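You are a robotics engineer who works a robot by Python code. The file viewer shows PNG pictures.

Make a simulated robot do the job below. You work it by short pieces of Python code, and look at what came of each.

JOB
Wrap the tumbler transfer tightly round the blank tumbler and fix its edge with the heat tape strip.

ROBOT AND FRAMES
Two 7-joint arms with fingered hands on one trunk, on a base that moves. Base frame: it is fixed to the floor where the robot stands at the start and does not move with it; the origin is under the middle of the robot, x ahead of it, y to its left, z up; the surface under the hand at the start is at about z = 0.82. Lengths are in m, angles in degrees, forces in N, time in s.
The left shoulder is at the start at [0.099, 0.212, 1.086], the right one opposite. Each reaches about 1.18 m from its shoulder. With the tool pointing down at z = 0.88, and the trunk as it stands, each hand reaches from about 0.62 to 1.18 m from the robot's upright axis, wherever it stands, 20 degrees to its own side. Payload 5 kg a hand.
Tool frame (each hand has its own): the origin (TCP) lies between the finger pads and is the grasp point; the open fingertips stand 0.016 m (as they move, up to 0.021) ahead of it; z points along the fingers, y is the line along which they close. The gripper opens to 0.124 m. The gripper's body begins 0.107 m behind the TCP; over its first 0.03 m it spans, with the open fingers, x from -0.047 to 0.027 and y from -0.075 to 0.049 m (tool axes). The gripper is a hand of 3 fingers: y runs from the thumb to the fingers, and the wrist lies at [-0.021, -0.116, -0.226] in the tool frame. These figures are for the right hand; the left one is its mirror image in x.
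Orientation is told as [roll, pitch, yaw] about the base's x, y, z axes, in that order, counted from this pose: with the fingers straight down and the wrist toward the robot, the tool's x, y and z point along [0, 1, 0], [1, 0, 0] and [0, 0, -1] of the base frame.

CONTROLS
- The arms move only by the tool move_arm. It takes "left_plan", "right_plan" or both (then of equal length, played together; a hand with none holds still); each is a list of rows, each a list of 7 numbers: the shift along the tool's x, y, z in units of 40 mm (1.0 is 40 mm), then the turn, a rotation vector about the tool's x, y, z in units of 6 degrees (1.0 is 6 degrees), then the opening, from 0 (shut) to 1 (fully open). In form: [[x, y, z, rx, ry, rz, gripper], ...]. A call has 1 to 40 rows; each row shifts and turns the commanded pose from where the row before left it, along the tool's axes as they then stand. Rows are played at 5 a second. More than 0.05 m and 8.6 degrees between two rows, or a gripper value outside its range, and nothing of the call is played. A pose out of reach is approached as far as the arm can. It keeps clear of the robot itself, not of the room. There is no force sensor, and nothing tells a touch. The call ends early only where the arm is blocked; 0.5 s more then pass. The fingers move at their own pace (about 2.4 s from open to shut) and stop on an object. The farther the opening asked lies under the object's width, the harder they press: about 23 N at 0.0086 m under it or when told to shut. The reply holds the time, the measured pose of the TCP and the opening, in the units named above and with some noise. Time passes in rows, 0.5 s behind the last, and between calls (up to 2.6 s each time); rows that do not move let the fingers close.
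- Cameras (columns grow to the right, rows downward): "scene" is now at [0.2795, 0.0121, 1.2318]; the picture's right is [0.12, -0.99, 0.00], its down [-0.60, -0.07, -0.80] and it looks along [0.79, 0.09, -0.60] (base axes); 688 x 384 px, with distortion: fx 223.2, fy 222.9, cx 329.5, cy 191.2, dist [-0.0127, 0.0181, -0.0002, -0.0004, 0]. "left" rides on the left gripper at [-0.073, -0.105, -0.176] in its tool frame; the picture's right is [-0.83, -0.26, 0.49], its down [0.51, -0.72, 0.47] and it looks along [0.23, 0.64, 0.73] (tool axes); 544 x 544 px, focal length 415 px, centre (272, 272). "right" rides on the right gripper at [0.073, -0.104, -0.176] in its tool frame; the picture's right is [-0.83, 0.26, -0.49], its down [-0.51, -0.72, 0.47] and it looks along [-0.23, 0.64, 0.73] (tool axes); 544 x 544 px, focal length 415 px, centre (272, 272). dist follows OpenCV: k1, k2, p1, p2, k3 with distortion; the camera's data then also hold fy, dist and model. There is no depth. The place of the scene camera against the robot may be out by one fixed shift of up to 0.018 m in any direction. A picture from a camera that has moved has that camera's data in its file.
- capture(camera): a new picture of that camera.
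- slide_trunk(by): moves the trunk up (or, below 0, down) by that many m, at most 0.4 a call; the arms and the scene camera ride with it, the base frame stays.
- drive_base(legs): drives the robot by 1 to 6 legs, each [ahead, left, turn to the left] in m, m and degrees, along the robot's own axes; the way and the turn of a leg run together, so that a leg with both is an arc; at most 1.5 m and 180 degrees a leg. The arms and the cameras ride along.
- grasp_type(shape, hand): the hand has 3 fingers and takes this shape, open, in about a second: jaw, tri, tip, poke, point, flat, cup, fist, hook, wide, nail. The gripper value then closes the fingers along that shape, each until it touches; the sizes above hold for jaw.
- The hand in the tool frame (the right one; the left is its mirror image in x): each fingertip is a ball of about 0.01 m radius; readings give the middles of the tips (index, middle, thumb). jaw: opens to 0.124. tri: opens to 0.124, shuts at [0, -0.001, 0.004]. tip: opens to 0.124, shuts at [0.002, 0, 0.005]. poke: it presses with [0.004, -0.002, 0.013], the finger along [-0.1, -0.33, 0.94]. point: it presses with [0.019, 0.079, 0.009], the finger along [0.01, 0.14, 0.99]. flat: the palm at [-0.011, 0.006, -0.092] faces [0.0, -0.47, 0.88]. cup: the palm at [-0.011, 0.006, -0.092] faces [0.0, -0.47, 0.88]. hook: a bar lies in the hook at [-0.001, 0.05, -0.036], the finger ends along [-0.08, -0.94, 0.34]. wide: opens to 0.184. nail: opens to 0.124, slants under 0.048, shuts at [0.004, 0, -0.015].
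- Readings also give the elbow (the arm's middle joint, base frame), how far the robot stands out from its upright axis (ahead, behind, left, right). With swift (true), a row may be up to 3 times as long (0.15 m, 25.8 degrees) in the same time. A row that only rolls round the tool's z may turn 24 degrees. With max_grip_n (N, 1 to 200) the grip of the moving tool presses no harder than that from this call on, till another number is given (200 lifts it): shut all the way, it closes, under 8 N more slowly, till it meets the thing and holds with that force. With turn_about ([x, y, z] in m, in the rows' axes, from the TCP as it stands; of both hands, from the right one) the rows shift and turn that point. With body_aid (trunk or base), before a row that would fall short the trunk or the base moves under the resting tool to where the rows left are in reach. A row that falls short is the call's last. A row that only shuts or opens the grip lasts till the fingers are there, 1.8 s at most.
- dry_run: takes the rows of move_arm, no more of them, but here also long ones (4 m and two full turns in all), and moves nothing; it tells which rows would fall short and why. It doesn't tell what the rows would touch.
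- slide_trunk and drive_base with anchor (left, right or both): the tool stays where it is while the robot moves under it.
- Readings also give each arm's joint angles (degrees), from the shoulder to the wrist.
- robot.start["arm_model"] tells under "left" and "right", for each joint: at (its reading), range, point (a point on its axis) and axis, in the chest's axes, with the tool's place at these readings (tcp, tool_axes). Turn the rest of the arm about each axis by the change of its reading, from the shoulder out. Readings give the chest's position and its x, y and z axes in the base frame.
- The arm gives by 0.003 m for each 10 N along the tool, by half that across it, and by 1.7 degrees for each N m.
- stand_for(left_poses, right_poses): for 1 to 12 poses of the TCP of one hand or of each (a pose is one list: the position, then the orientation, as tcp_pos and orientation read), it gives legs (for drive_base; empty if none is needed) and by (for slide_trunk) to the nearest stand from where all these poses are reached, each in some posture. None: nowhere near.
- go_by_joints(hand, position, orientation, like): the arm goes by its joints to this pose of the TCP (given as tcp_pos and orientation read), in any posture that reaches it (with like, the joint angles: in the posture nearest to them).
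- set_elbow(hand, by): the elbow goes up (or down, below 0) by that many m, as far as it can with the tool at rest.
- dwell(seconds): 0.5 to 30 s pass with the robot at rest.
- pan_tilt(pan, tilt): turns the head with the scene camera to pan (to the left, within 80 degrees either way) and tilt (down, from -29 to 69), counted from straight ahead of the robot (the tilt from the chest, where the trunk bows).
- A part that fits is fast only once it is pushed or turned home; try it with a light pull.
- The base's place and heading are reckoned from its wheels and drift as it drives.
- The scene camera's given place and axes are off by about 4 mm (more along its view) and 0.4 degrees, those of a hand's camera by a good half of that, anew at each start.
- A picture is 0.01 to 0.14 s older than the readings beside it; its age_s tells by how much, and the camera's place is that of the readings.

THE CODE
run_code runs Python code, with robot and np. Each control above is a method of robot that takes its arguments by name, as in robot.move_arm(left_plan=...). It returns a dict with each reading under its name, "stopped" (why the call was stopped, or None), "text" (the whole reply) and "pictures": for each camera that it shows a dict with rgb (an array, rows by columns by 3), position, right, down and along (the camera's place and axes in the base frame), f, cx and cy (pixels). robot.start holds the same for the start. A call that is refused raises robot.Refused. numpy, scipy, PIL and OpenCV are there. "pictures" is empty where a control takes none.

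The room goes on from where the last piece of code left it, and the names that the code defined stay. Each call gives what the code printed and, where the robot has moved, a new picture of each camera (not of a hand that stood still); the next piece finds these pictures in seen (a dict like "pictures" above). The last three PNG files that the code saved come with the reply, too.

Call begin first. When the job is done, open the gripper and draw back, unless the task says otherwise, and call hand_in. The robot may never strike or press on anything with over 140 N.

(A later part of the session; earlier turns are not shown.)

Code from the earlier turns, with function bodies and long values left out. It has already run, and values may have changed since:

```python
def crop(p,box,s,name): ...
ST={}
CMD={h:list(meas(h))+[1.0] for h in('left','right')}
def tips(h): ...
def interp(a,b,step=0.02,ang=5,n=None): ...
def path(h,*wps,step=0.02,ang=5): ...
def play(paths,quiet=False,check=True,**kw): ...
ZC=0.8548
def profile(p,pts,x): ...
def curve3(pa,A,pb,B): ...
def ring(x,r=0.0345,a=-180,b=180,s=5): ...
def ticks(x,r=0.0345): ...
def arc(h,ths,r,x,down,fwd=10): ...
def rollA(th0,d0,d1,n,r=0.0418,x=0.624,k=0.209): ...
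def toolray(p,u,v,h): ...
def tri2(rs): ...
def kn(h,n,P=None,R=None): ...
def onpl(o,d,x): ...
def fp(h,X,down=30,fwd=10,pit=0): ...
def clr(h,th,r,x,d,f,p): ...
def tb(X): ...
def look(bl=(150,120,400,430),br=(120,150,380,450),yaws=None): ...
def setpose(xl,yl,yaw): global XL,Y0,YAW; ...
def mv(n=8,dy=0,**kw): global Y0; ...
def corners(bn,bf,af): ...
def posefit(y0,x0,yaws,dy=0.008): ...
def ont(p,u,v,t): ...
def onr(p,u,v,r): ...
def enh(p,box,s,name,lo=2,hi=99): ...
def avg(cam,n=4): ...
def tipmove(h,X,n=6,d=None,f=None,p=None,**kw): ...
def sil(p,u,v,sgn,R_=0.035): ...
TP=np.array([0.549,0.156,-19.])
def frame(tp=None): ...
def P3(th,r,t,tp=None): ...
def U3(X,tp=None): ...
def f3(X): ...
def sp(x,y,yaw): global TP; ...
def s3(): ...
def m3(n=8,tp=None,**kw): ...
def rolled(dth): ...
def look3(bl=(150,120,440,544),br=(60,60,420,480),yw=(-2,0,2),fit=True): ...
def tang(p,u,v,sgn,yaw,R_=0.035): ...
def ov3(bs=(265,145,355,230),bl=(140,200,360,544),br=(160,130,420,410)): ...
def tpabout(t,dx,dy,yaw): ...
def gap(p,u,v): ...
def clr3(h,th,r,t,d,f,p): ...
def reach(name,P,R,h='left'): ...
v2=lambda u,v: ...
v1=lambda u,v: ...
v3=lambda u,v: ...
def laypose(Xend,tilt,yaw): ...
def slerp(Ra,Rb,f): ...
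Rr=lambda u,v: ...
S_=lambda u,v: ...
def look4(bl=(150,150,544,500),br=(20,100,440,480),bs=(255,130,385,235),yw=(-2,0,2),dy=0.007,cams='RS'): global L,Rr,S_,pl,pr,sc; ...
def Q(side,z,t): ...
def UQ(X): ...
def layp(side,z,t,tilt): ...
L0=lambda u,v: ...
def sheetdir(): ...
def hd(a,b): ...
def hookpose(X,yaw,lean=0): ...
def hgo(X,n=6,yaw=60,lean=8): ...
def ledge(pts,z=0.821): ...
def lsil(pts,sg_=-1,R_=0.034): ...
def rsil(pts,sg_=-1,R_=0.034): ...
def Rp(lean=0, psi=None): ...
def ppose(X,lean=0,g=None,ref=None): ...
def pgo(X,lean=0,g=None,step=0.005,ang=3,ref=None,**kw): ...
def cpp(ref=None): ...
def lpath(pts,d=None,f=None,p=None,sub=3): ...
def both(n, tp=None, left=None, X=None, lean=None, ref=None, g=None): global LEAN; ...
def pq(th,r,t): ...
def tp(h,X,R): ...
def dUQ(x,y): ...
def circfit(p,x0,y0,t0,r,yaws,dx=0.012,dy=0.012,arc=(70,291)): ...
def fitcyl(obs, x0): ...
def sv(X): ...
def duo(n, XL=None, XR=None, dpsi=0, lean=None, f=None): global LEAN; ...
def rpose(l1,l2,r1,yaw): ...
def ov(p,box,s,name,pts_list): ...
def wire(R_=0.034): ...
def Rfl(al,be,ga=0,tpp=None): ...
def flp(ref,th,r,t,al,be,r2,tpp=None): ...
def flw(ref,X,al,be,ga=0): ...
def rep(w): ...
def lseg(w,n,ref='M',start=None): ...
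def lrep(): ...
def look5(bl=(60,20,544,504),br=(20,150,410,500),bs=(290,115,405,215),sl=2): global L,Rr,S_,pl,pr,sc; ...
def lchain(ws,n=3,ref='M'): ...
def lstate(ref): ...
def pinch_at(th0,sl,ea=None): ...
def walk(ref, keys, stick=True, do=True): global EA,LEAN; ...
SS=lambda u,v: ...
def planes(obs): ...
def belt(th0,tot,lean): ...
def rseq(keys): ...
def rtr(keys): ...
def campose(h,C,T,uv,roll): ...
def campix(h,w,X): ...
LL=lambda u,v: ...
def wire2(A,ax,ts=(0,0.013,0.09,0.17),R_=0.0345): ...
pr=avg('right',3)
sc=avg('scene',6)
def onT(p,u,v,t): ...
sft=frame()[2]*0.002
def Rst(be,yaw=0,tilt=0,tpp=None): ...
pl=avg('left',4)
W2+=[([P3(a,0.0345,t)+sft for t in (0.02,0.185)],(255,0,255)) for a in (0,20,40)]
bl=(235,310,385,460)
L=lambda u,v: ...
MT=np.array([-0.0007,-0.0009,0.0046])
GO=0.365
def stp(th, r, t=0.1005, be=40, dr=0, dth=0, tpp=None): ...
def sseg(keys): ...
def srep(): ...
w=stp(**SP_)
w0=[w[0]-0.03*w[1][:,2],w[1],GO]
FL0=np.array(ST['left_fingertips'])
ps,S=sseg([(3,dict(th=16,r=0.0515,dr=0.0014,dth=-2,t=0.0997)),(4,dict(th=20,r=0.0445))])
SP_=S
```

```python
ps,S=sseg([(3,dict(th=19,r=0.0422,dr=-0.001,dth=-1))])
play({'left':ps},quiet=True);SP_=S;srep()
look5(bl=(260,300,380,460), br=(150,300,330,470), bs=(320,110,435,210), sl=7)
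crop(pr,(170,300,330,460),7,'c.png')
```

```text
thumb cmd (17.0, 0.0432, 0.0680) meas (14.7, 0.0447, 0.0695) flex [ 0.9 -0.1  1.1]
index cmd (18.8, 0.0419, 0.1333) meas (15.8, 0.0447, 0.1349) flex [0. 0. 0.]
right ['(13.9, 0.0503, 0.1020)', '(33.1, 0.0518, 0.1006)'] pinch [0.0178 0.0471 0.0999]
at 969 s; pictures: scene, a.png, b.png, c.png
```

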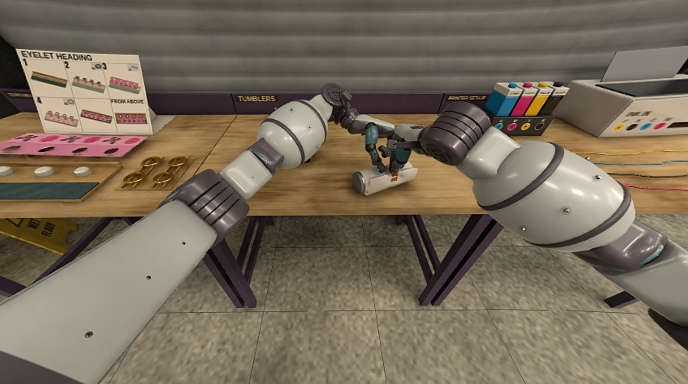

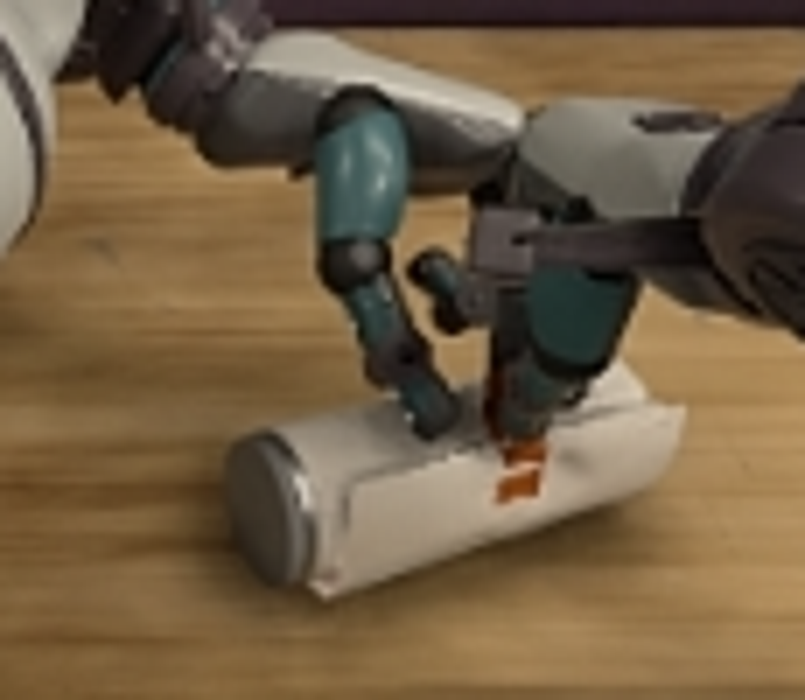

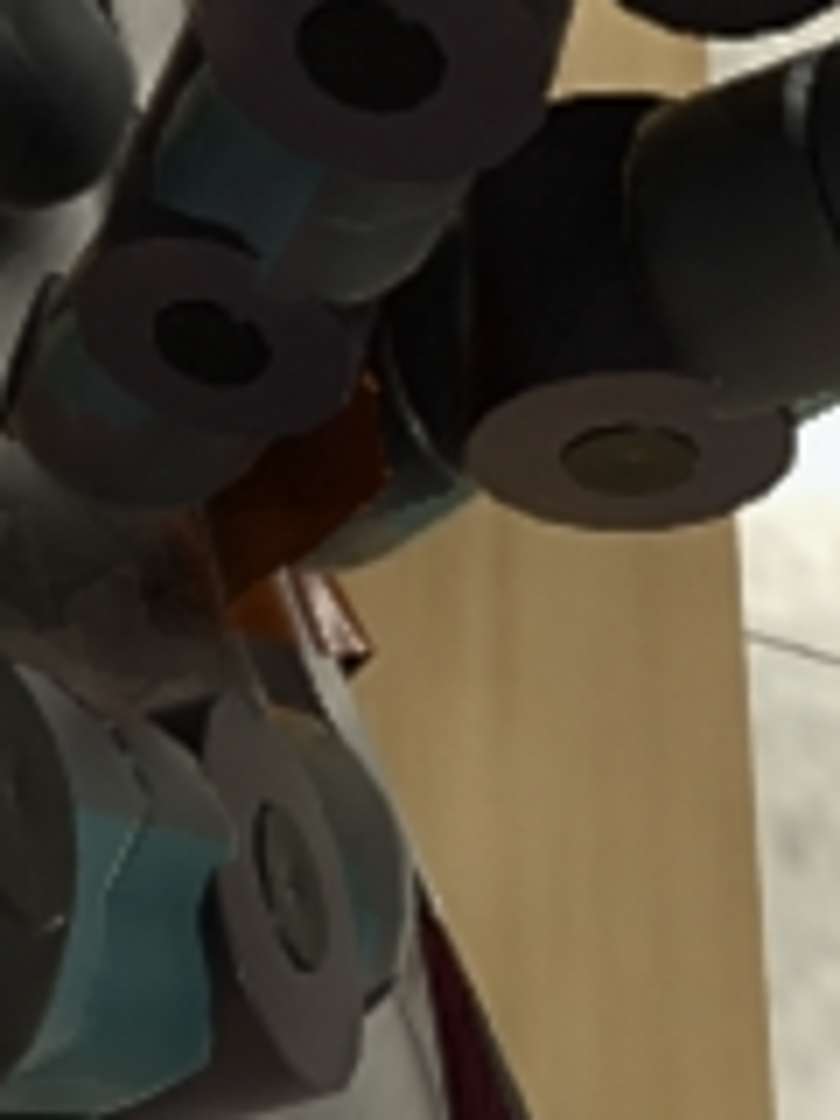

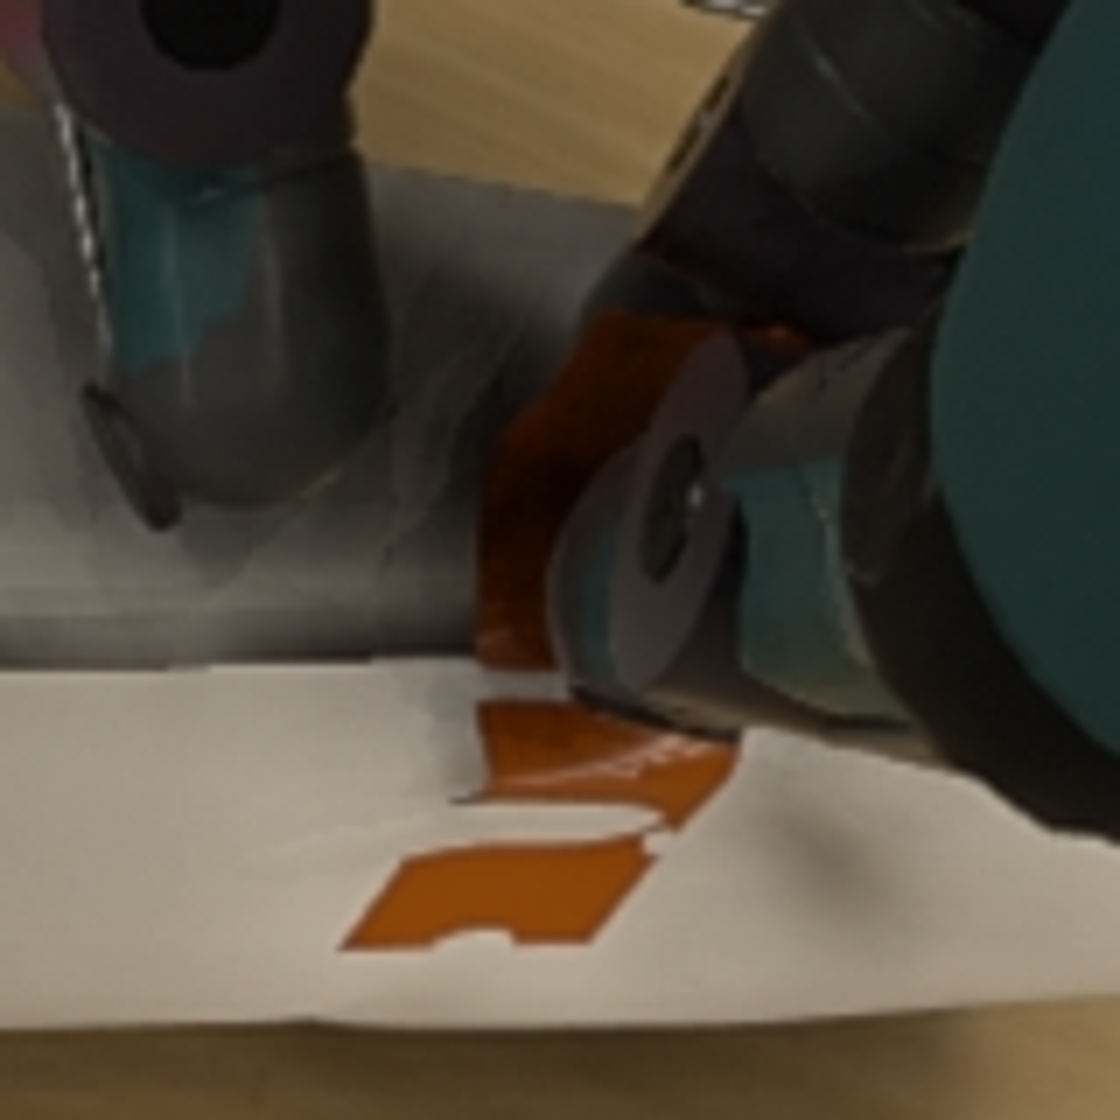

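```python
ps,S=sseg([(2,dict(th=16,r=0.0434,dr=-0.0003,dth=-1))])
play({'left':ps},quiet=True);SP_=S;srep()
def wview():
    global pl,pr,sc,L,Rr,S_
    pl=avg('left',2);pr=avg('right',2);sc=avg('scene',2)
    W2=[([P3(a,0.0342,t) for a in range(0,361,10)],c) for t,c in ((0.001,(255,0,0)),(0.013,(0,255,0)),(0.10,(255,255,0)),(0.17,(0,255,255)))]
    ov(sc,(340,140,430,205),10,'a.png',W2);ov(pl,(150,250,420,544),4,'b.png',W2);ov(pr,(0,250,410,490),3,'c.png',W2)
    L=lambda u,v:(pl,150+u/4,250+v/4);Rr=lambda u,v:(pr,u/3,250+v/3);S_=lambda u,v:(sc,340+u/10,140+v/10)
wview()
```

```text
thumb cmd (14.1, 0.0442, 0.0680) meas (10.3, 0.0453, 0.0671) flex [ 0.9 -1.1 -0.3]
index cmd (15.8, 0.0435, 0.1333) meas (13.1, 0.0450, 0.1335) flex [0. 0. 0.]
right ['(13.6, 0.0504, 0.1022)', '(32.7, 0.0517, 0.1007)'] pinch [0.0178 0.0471 0.0999]
at 970 s; pictures: scene, a.png, b.png, c.png
```

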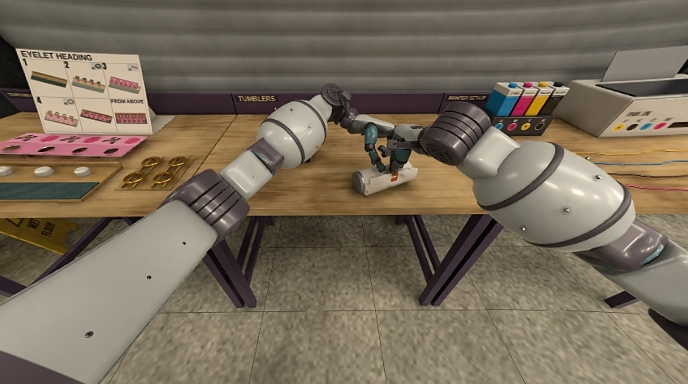

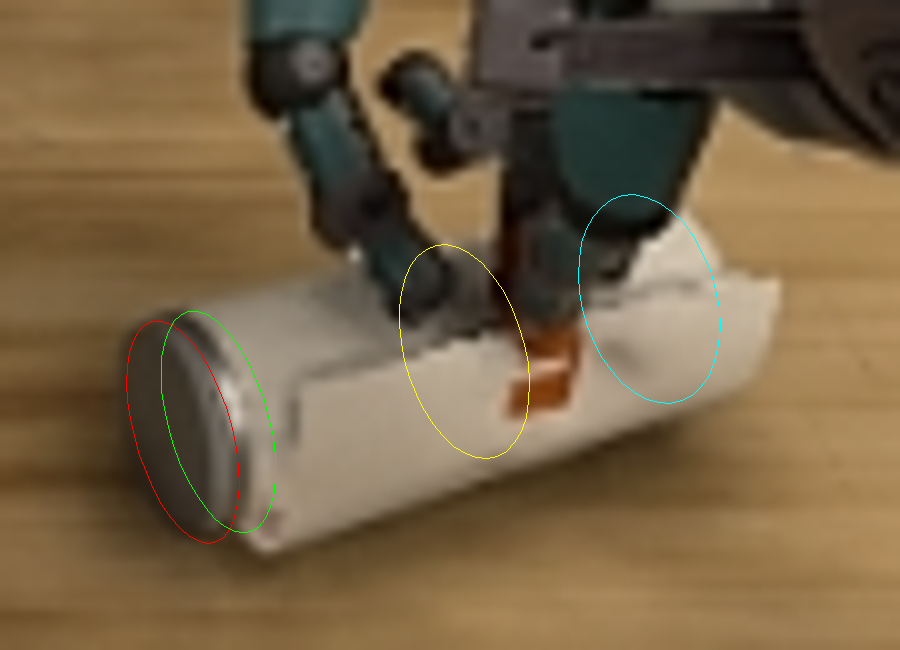

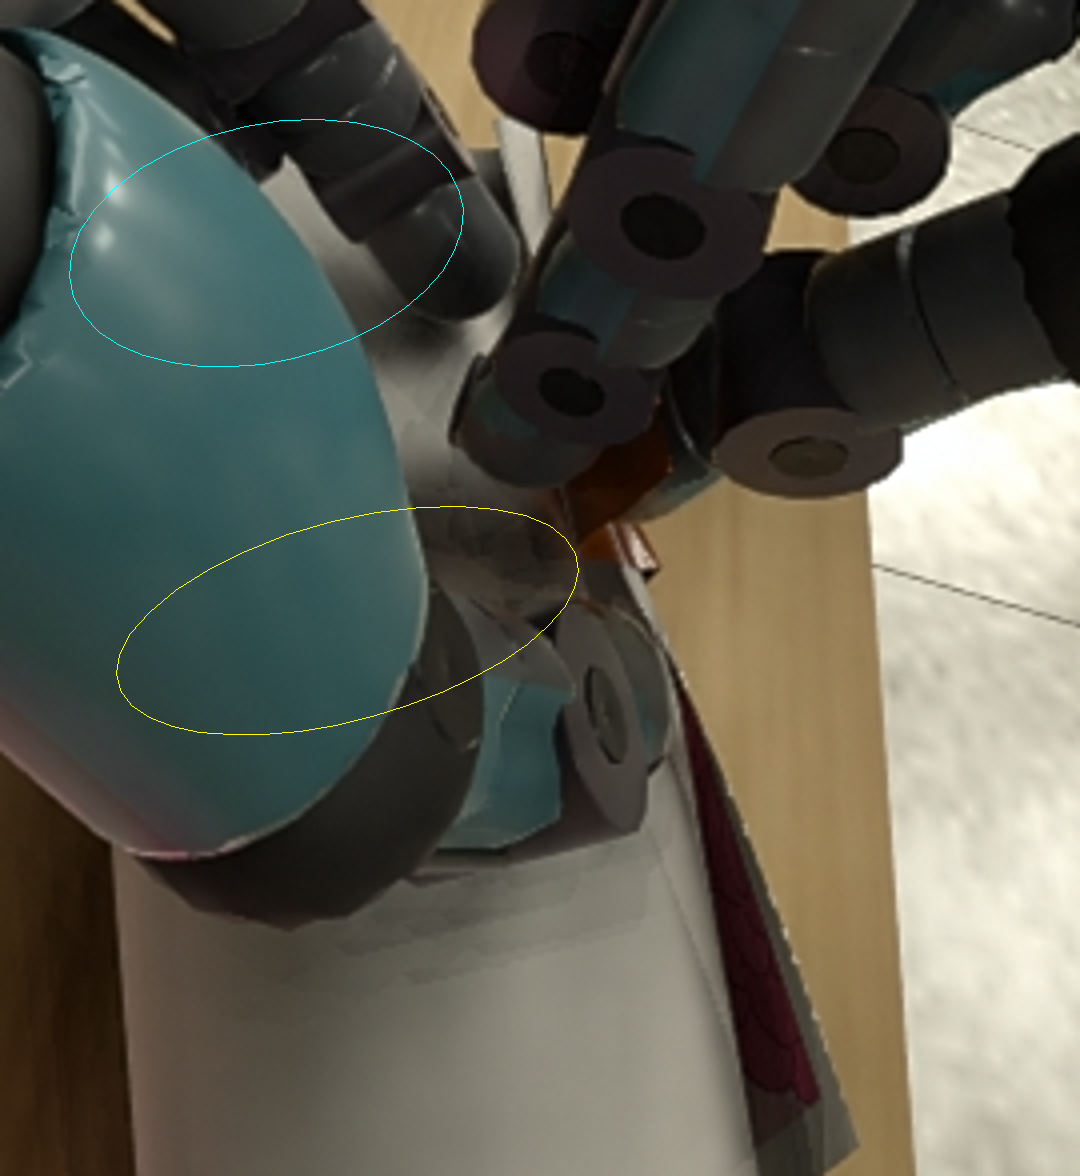

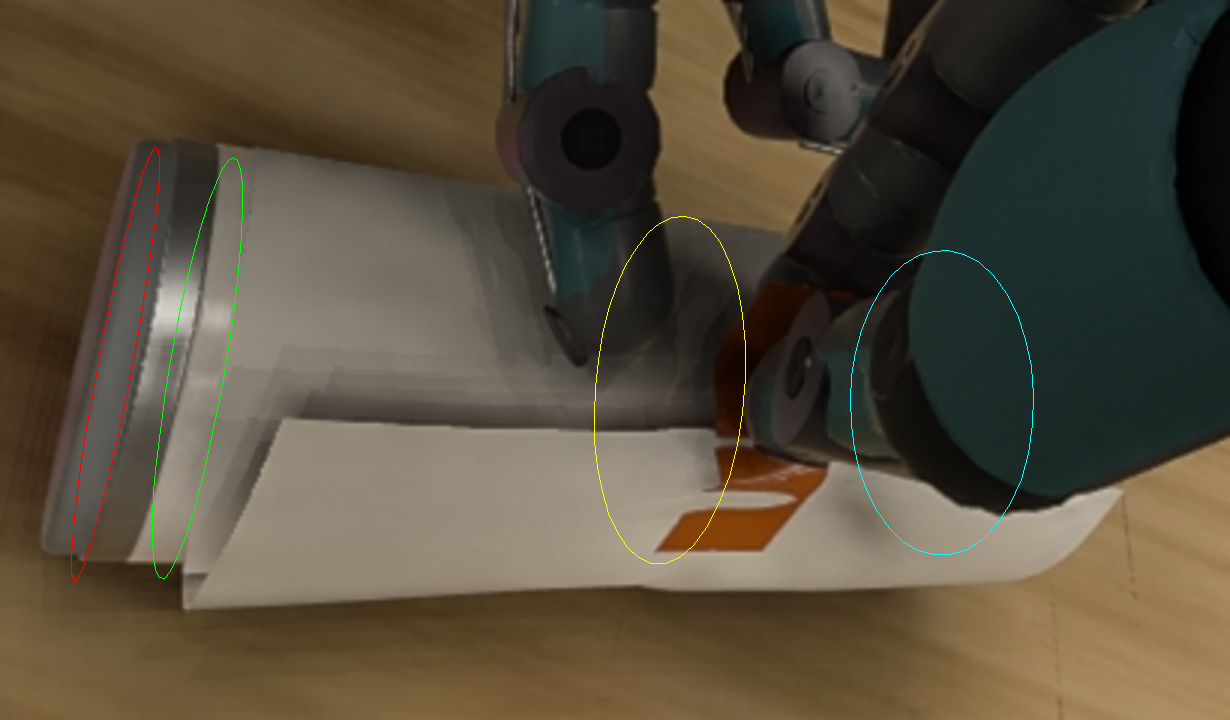

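```python
def reframe(ds,dyaw,dt=0):
    global SP_
    w=stp(**SP_);c,a,s=frame();n=c+s*ds+a*dt;sp(n[0],n[1],TP[2]+dyaw)
    mid=w[0]+w[1]@MT;A=U3(mid-w[1][:,1]*0.0325);B=U3(mid+w[1][:,1]*0.0325)
    SP_=dict(th=(A[0]+B[0])/2,r=(A[1]+B[1])/2,t=(A[2]+B[2])/2,be=SP_['be'],dr=B[1]-A[1],dth=B[0]-A[0]);print(TP.round(4),{k:round(float(v),4) for k,v in SP_.items()})
reframe(-0.004,-0.7,-0.001)
p=sv(cpp())-[0,ZC,0];print(p)
play({'right':rtr([(5,0.031,0.054,p[2])])},quiet=True);srep()
def cview():
    global pl,pr,sc,L,Rr,S_
    pl=avg('left',2);pr=avg('right',2);sc=avg('scene',2)
    W2=[([P3(a,0.0342,t) for a in range(0,361,10)],c) for t,c in ((0.001,(255,0,0)),(0.17,(0,255,255)))]
    ov(sc,(340,140,430,205),10,'a.png',W2);crop(pl,(230,260,410,544),4,'b.png');ov(pr,(0,230,410,490),3,'c.png',W2)
    L=lambda u,v:(pl,230+u/4,260+v/4);Rr=lambda u,v:(pr,u/3,230+v/3);S_=lambda u,v:(sc,340+u/10,140+v/10)
cview()
```

```text
[  0.6605   0.0019 -68.2   ] {'th': 19.4437, 'r': 0.0442, 't': 0.1009, 'be': 40.0, 'dr': -0.0006, 'dth': -1.9252}
[0.0205 0.0471 0.1012]
thumb cmd (18.0, 0.0450, 0.0692) meas (17.6, 0.0451, 0.0696) flex [ 0.1 -0.3  0.9]
index cmd (18.7, 0.0442, 0.1345) meas (17.5, 0.0436, 0.1357) flex [0.6 0.5 0.1]
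right ['(23.9, 0.0625, 0.1039)', '(38.7, 0.0663, 0.1027)'] pinch [0.031  0.054  0.1012]
at 972 s; pictures: scene, right, a.png, b.png, c.png
```

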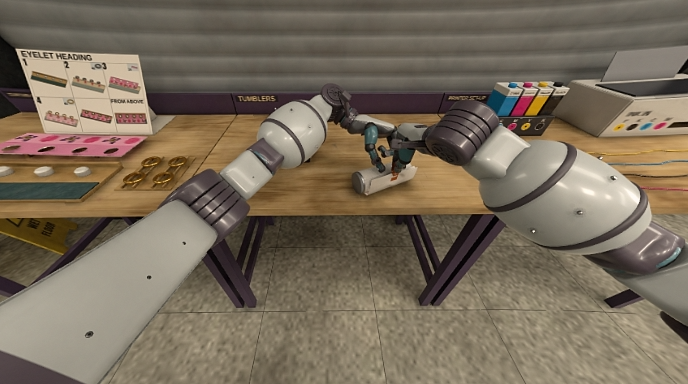

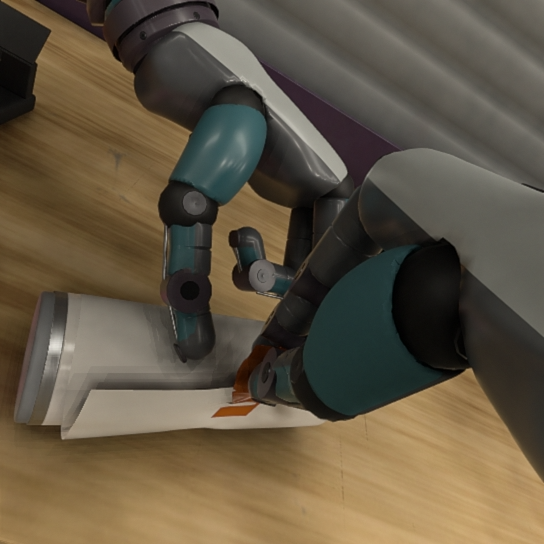

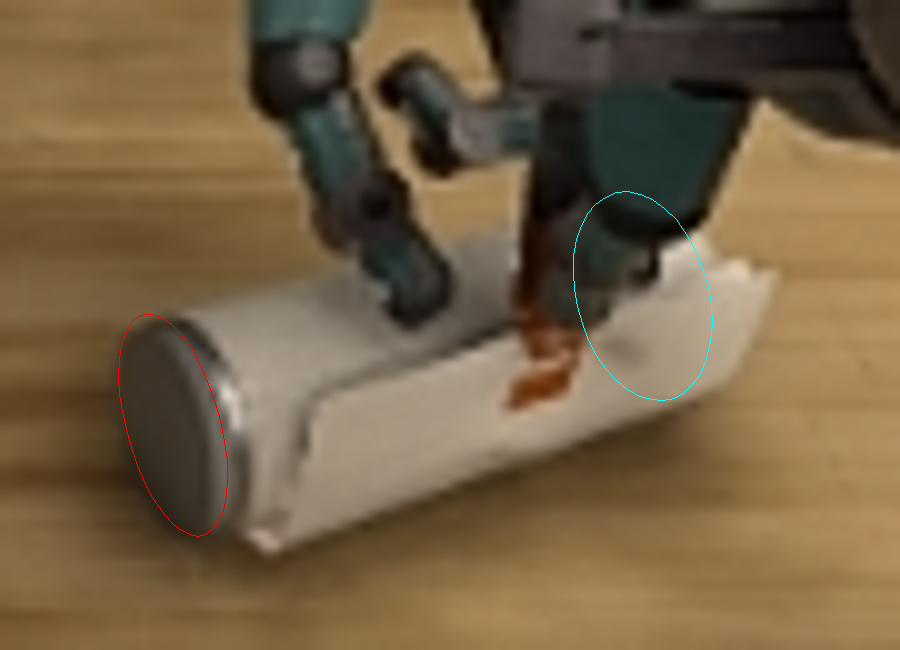

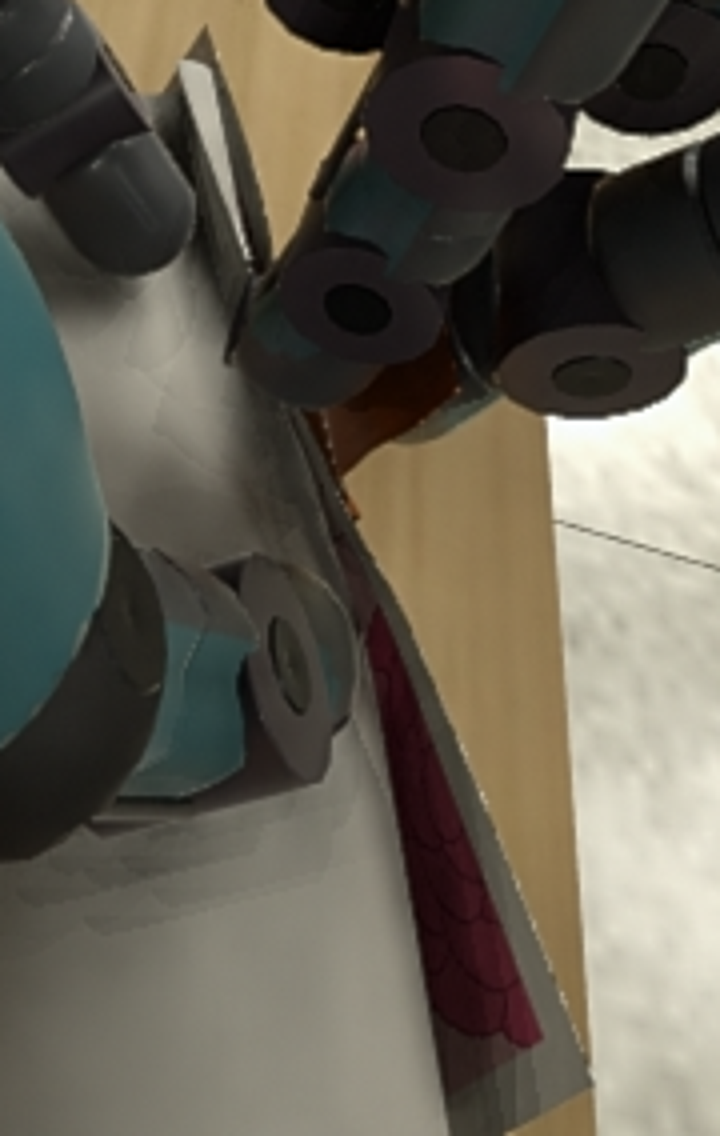

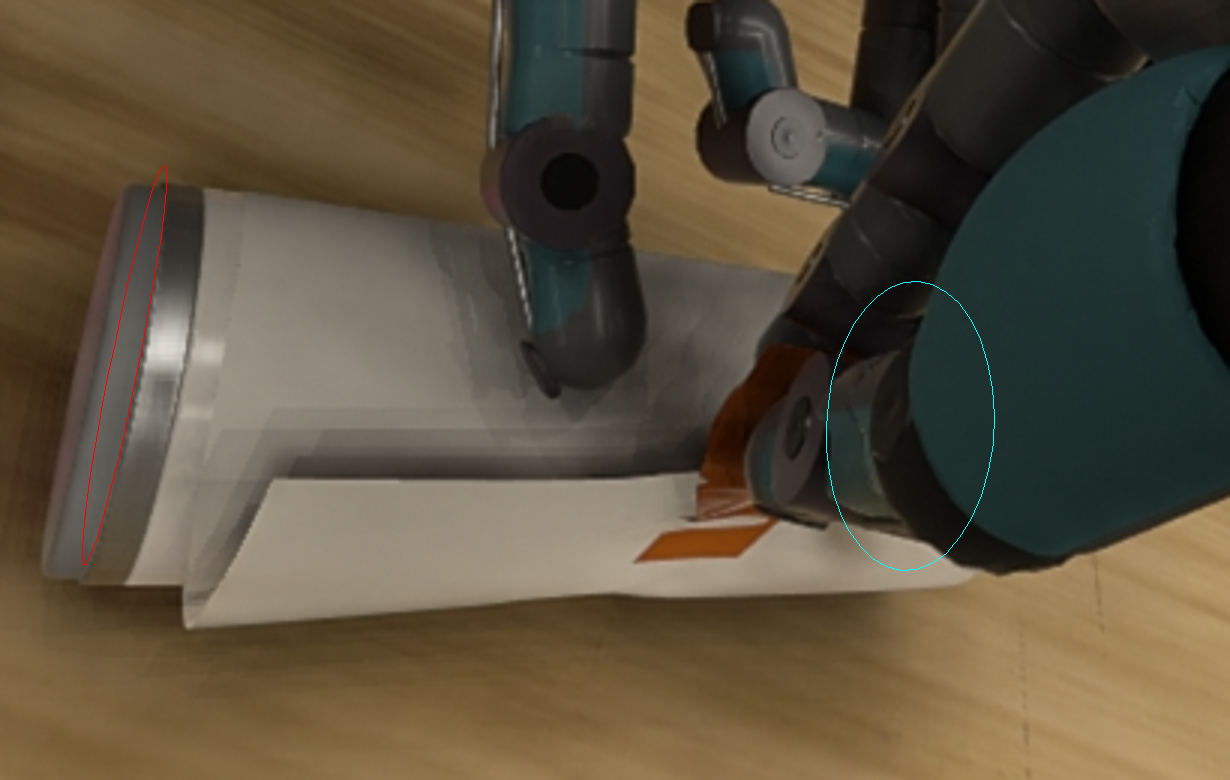

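```python
ps,S=sseg([(2,dict(th=17,r=0.0428,dr=-0.0003,dth=-1.5))])
play({'left':ps},quiet=True);SP_=S
play({'right':rseq([(6,0.050,0.045,0.101,-24)])},quiet=True);LEAN=-24;srep();cview()
```

```text
thumb cmd (15.3, 0.0435, 0.0692) meas (13.2, 0.0446, 0.0674) flex [ 0.3 -1.6 -0.1]
index cmd (16.5, 0.0429, 0.1345) meas (15.0, 0.0424, 0.1338) flex [ 0.8 -0.5  0.8]
right ['(44.1, 0.0664, 0.1003)', '(56.4, 0.0737, 0.1024)'] pinch [0.05  0.045 0.101]
at 975 s; pictures: scene, right, a.png, b.png, c.png
```

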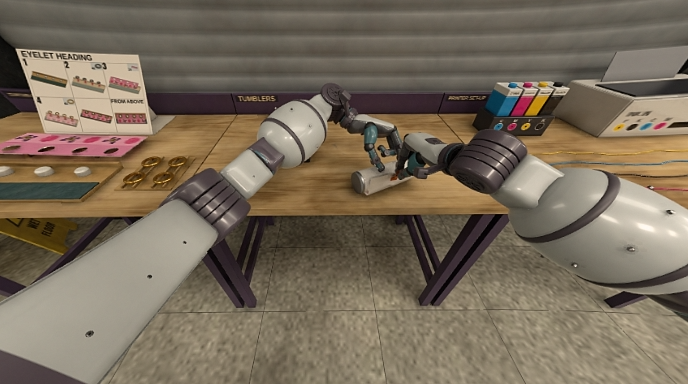

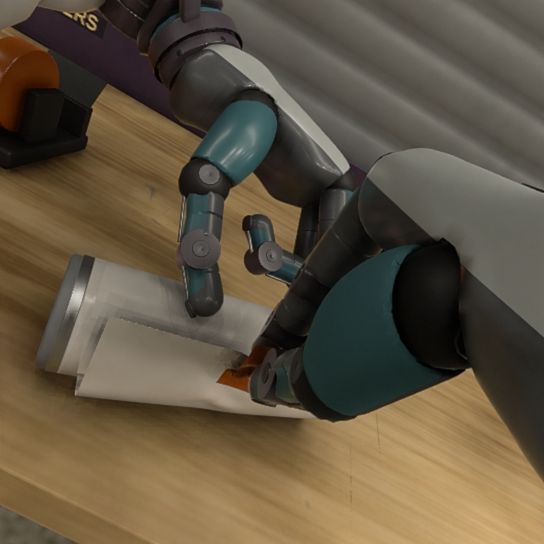

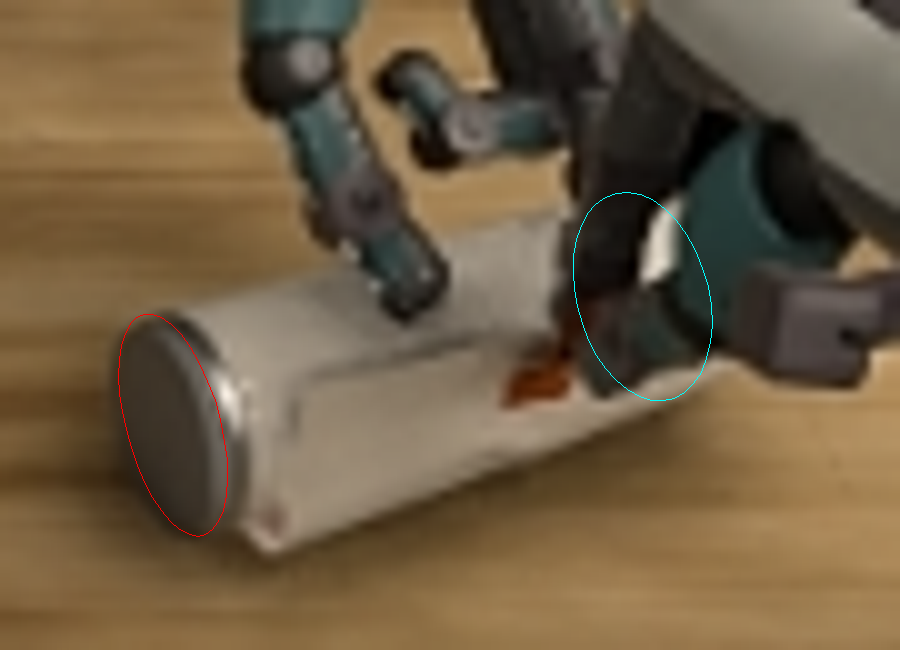

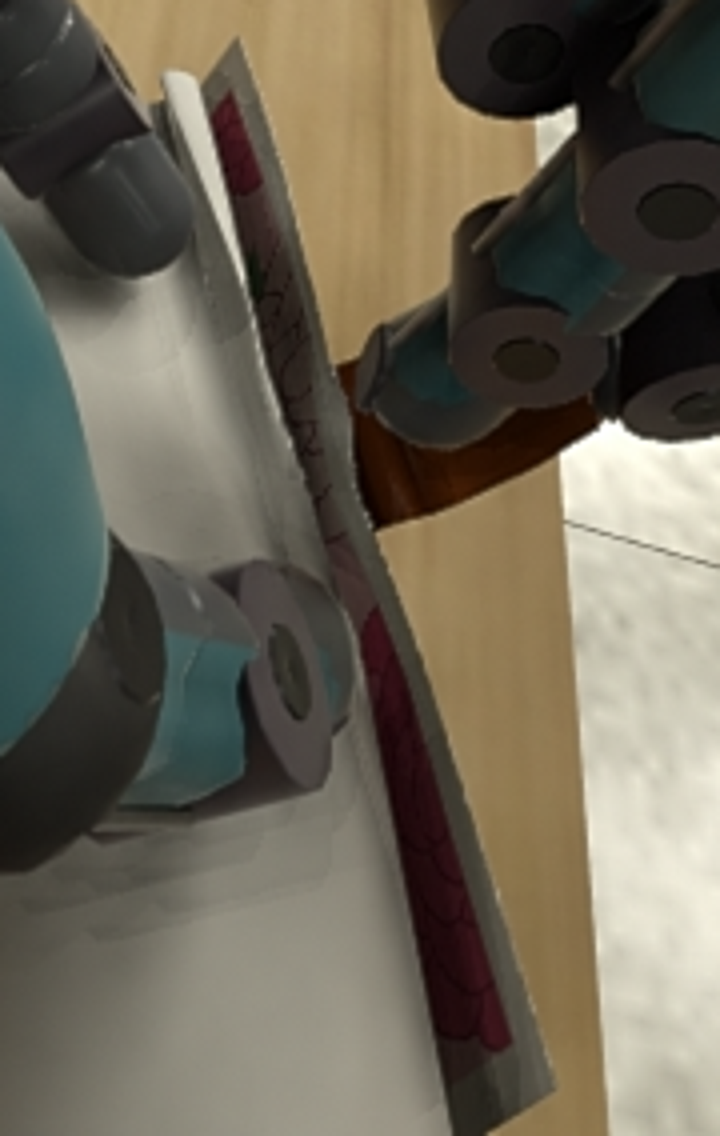

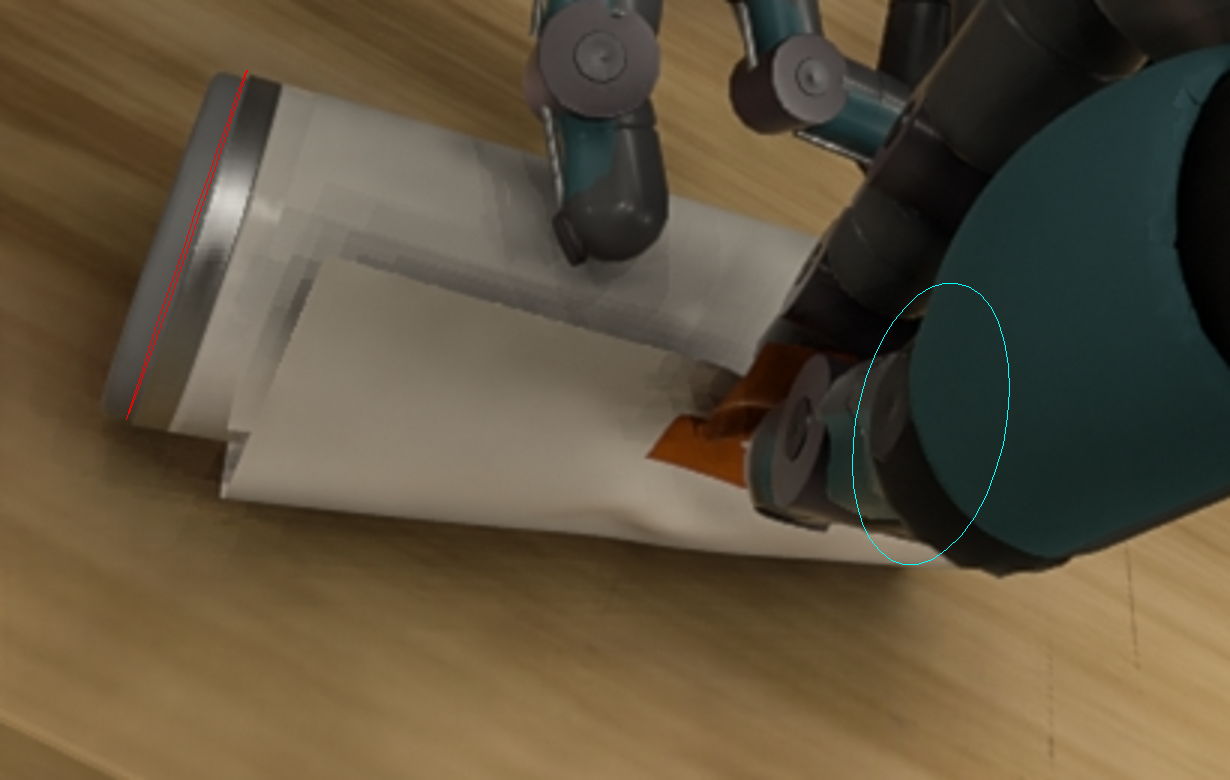

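```python
play({'right':rseq([(5,0.063,0.037,0.101,-28)])},quiet=True);LEAN=-28;srep();cview()
```

```text
thumb cmd (15.3, 0.0435, 0.0692) meas (14.6, 0.0456, 0.0724) flex [-2.   3.6  0.5]
index cmd (16.5, 0.0429, 0.1345) meas (15.5, 0.0437, 0.1285) flex [-1.4 -5.6  0.5]
right ['(55.6, 0.0715, 0.0989)', '(66.2, 0.0804, 0.1010)'] pinch [0.063 0.037 0.101]
at 977 s; pictures: scene, right, left, a.png, b.png, c.png
```

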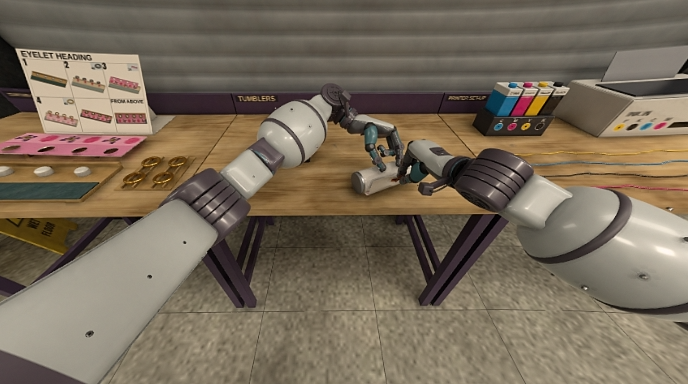

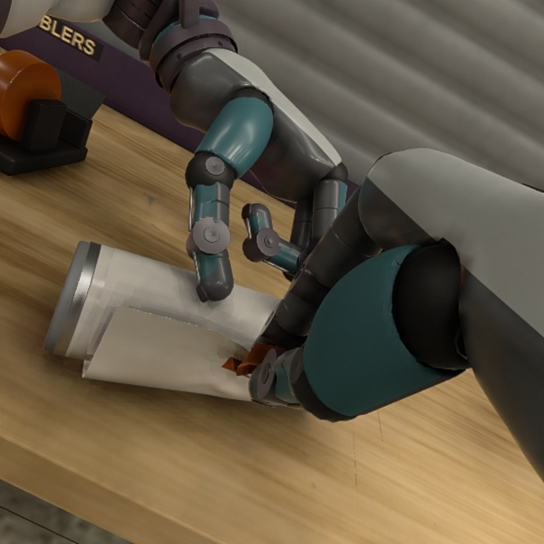

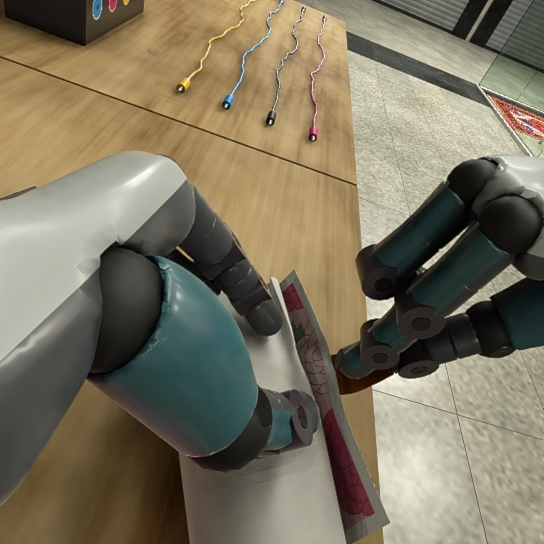

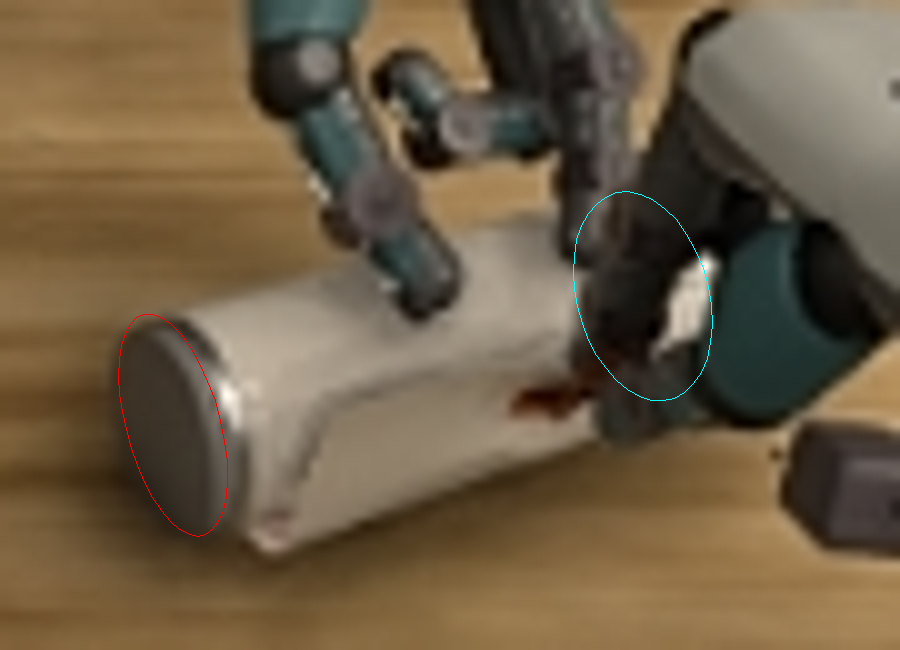

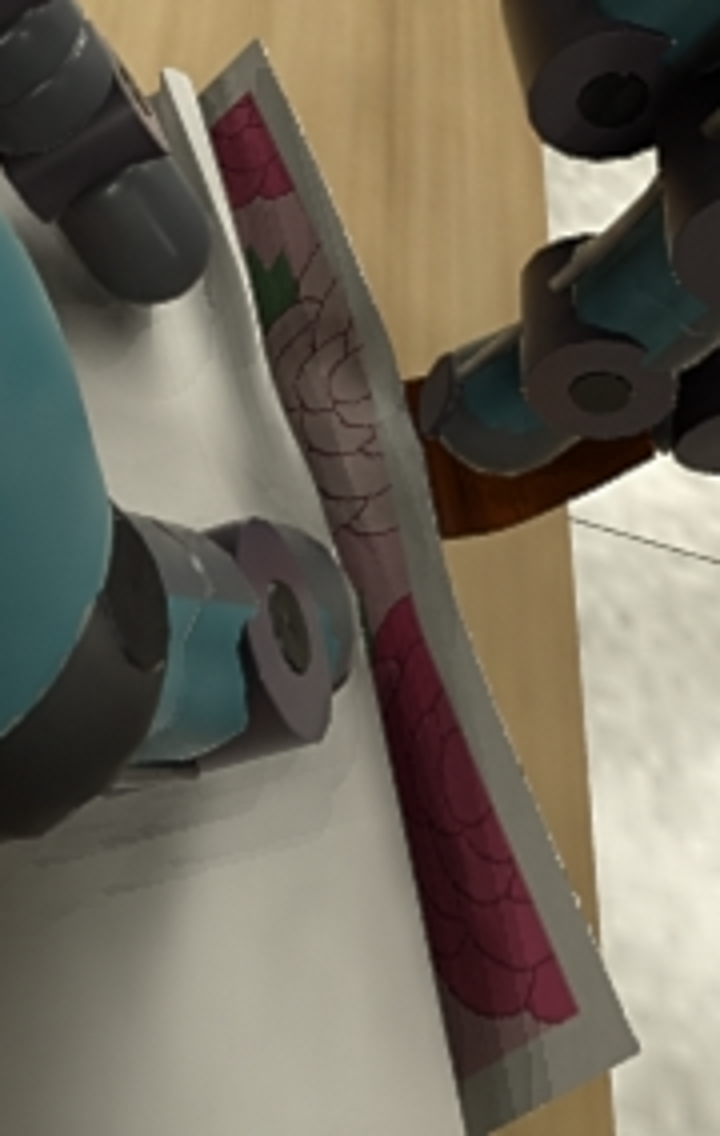

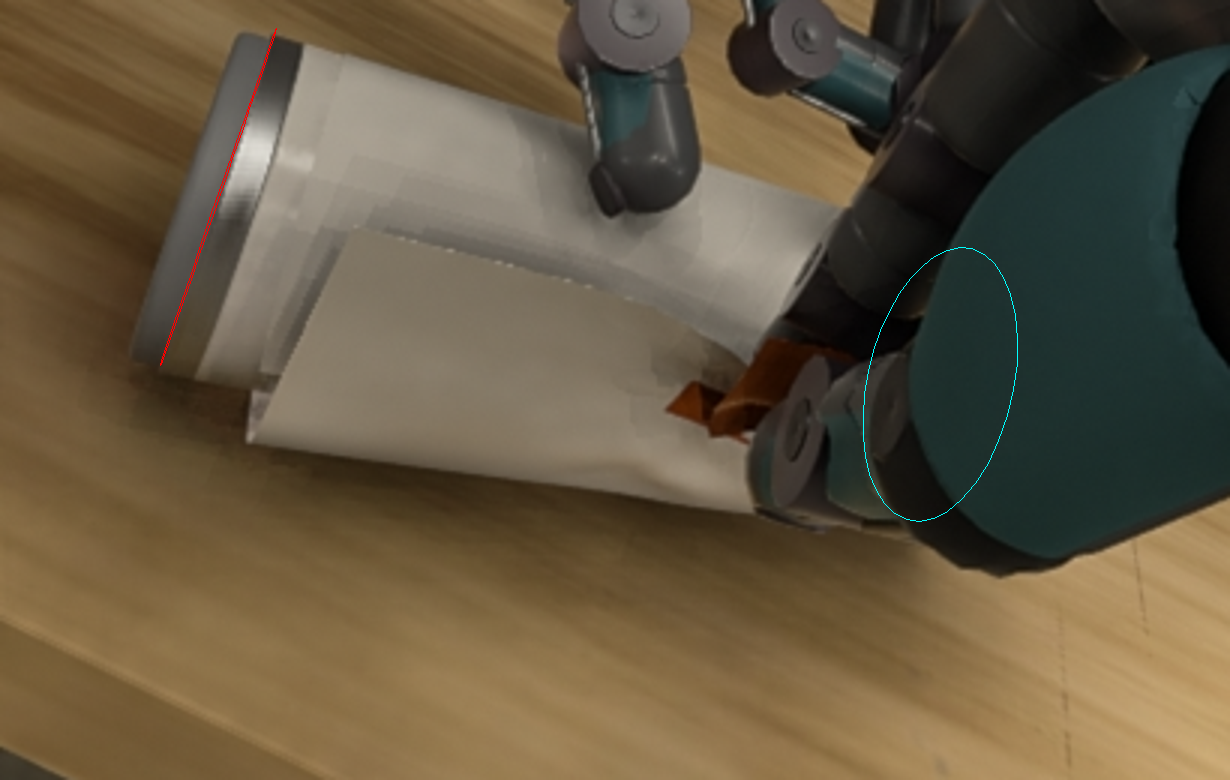

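```python
pl=avg('left',4);pr=avg('right',4)
crop(pl,(250,290,400,440),8,'b.png');crop(pr,(190,315,300,415),11,'c.png');srep();print(ST['left_opening'] if 'left_opening' in ST else [k for k in ST if 'left' in k])
```

```text
thumb cmd (15.3, 0.0435, 0.0692) meas (14.6, 0.0456, 0.0724) flex [-2.   3.6  0.5]
index cmd (16.5, 0.0429, 0.1345) meas (15.5, 0.0437, 0.1285) flex [-1.4 -5.6  0.5]
right ['(55.6, 0.0715, 0.0989)', '(66.2, 0.0804, 0.1010)'] pinch [0.063 0.037 0.101]
['left_tcp_pos', 'left_orientation', 'left_finger_gap', 'left_shape', 'left_fingertips', 'left_joint angles', 'left_elbow', 'trunk travel left (down, up)', "left joints allow a turn about the tool's z of", 'left hand out of reach, approached as far as the arm can']
at 977 s; pictures: b.png, c.png
```

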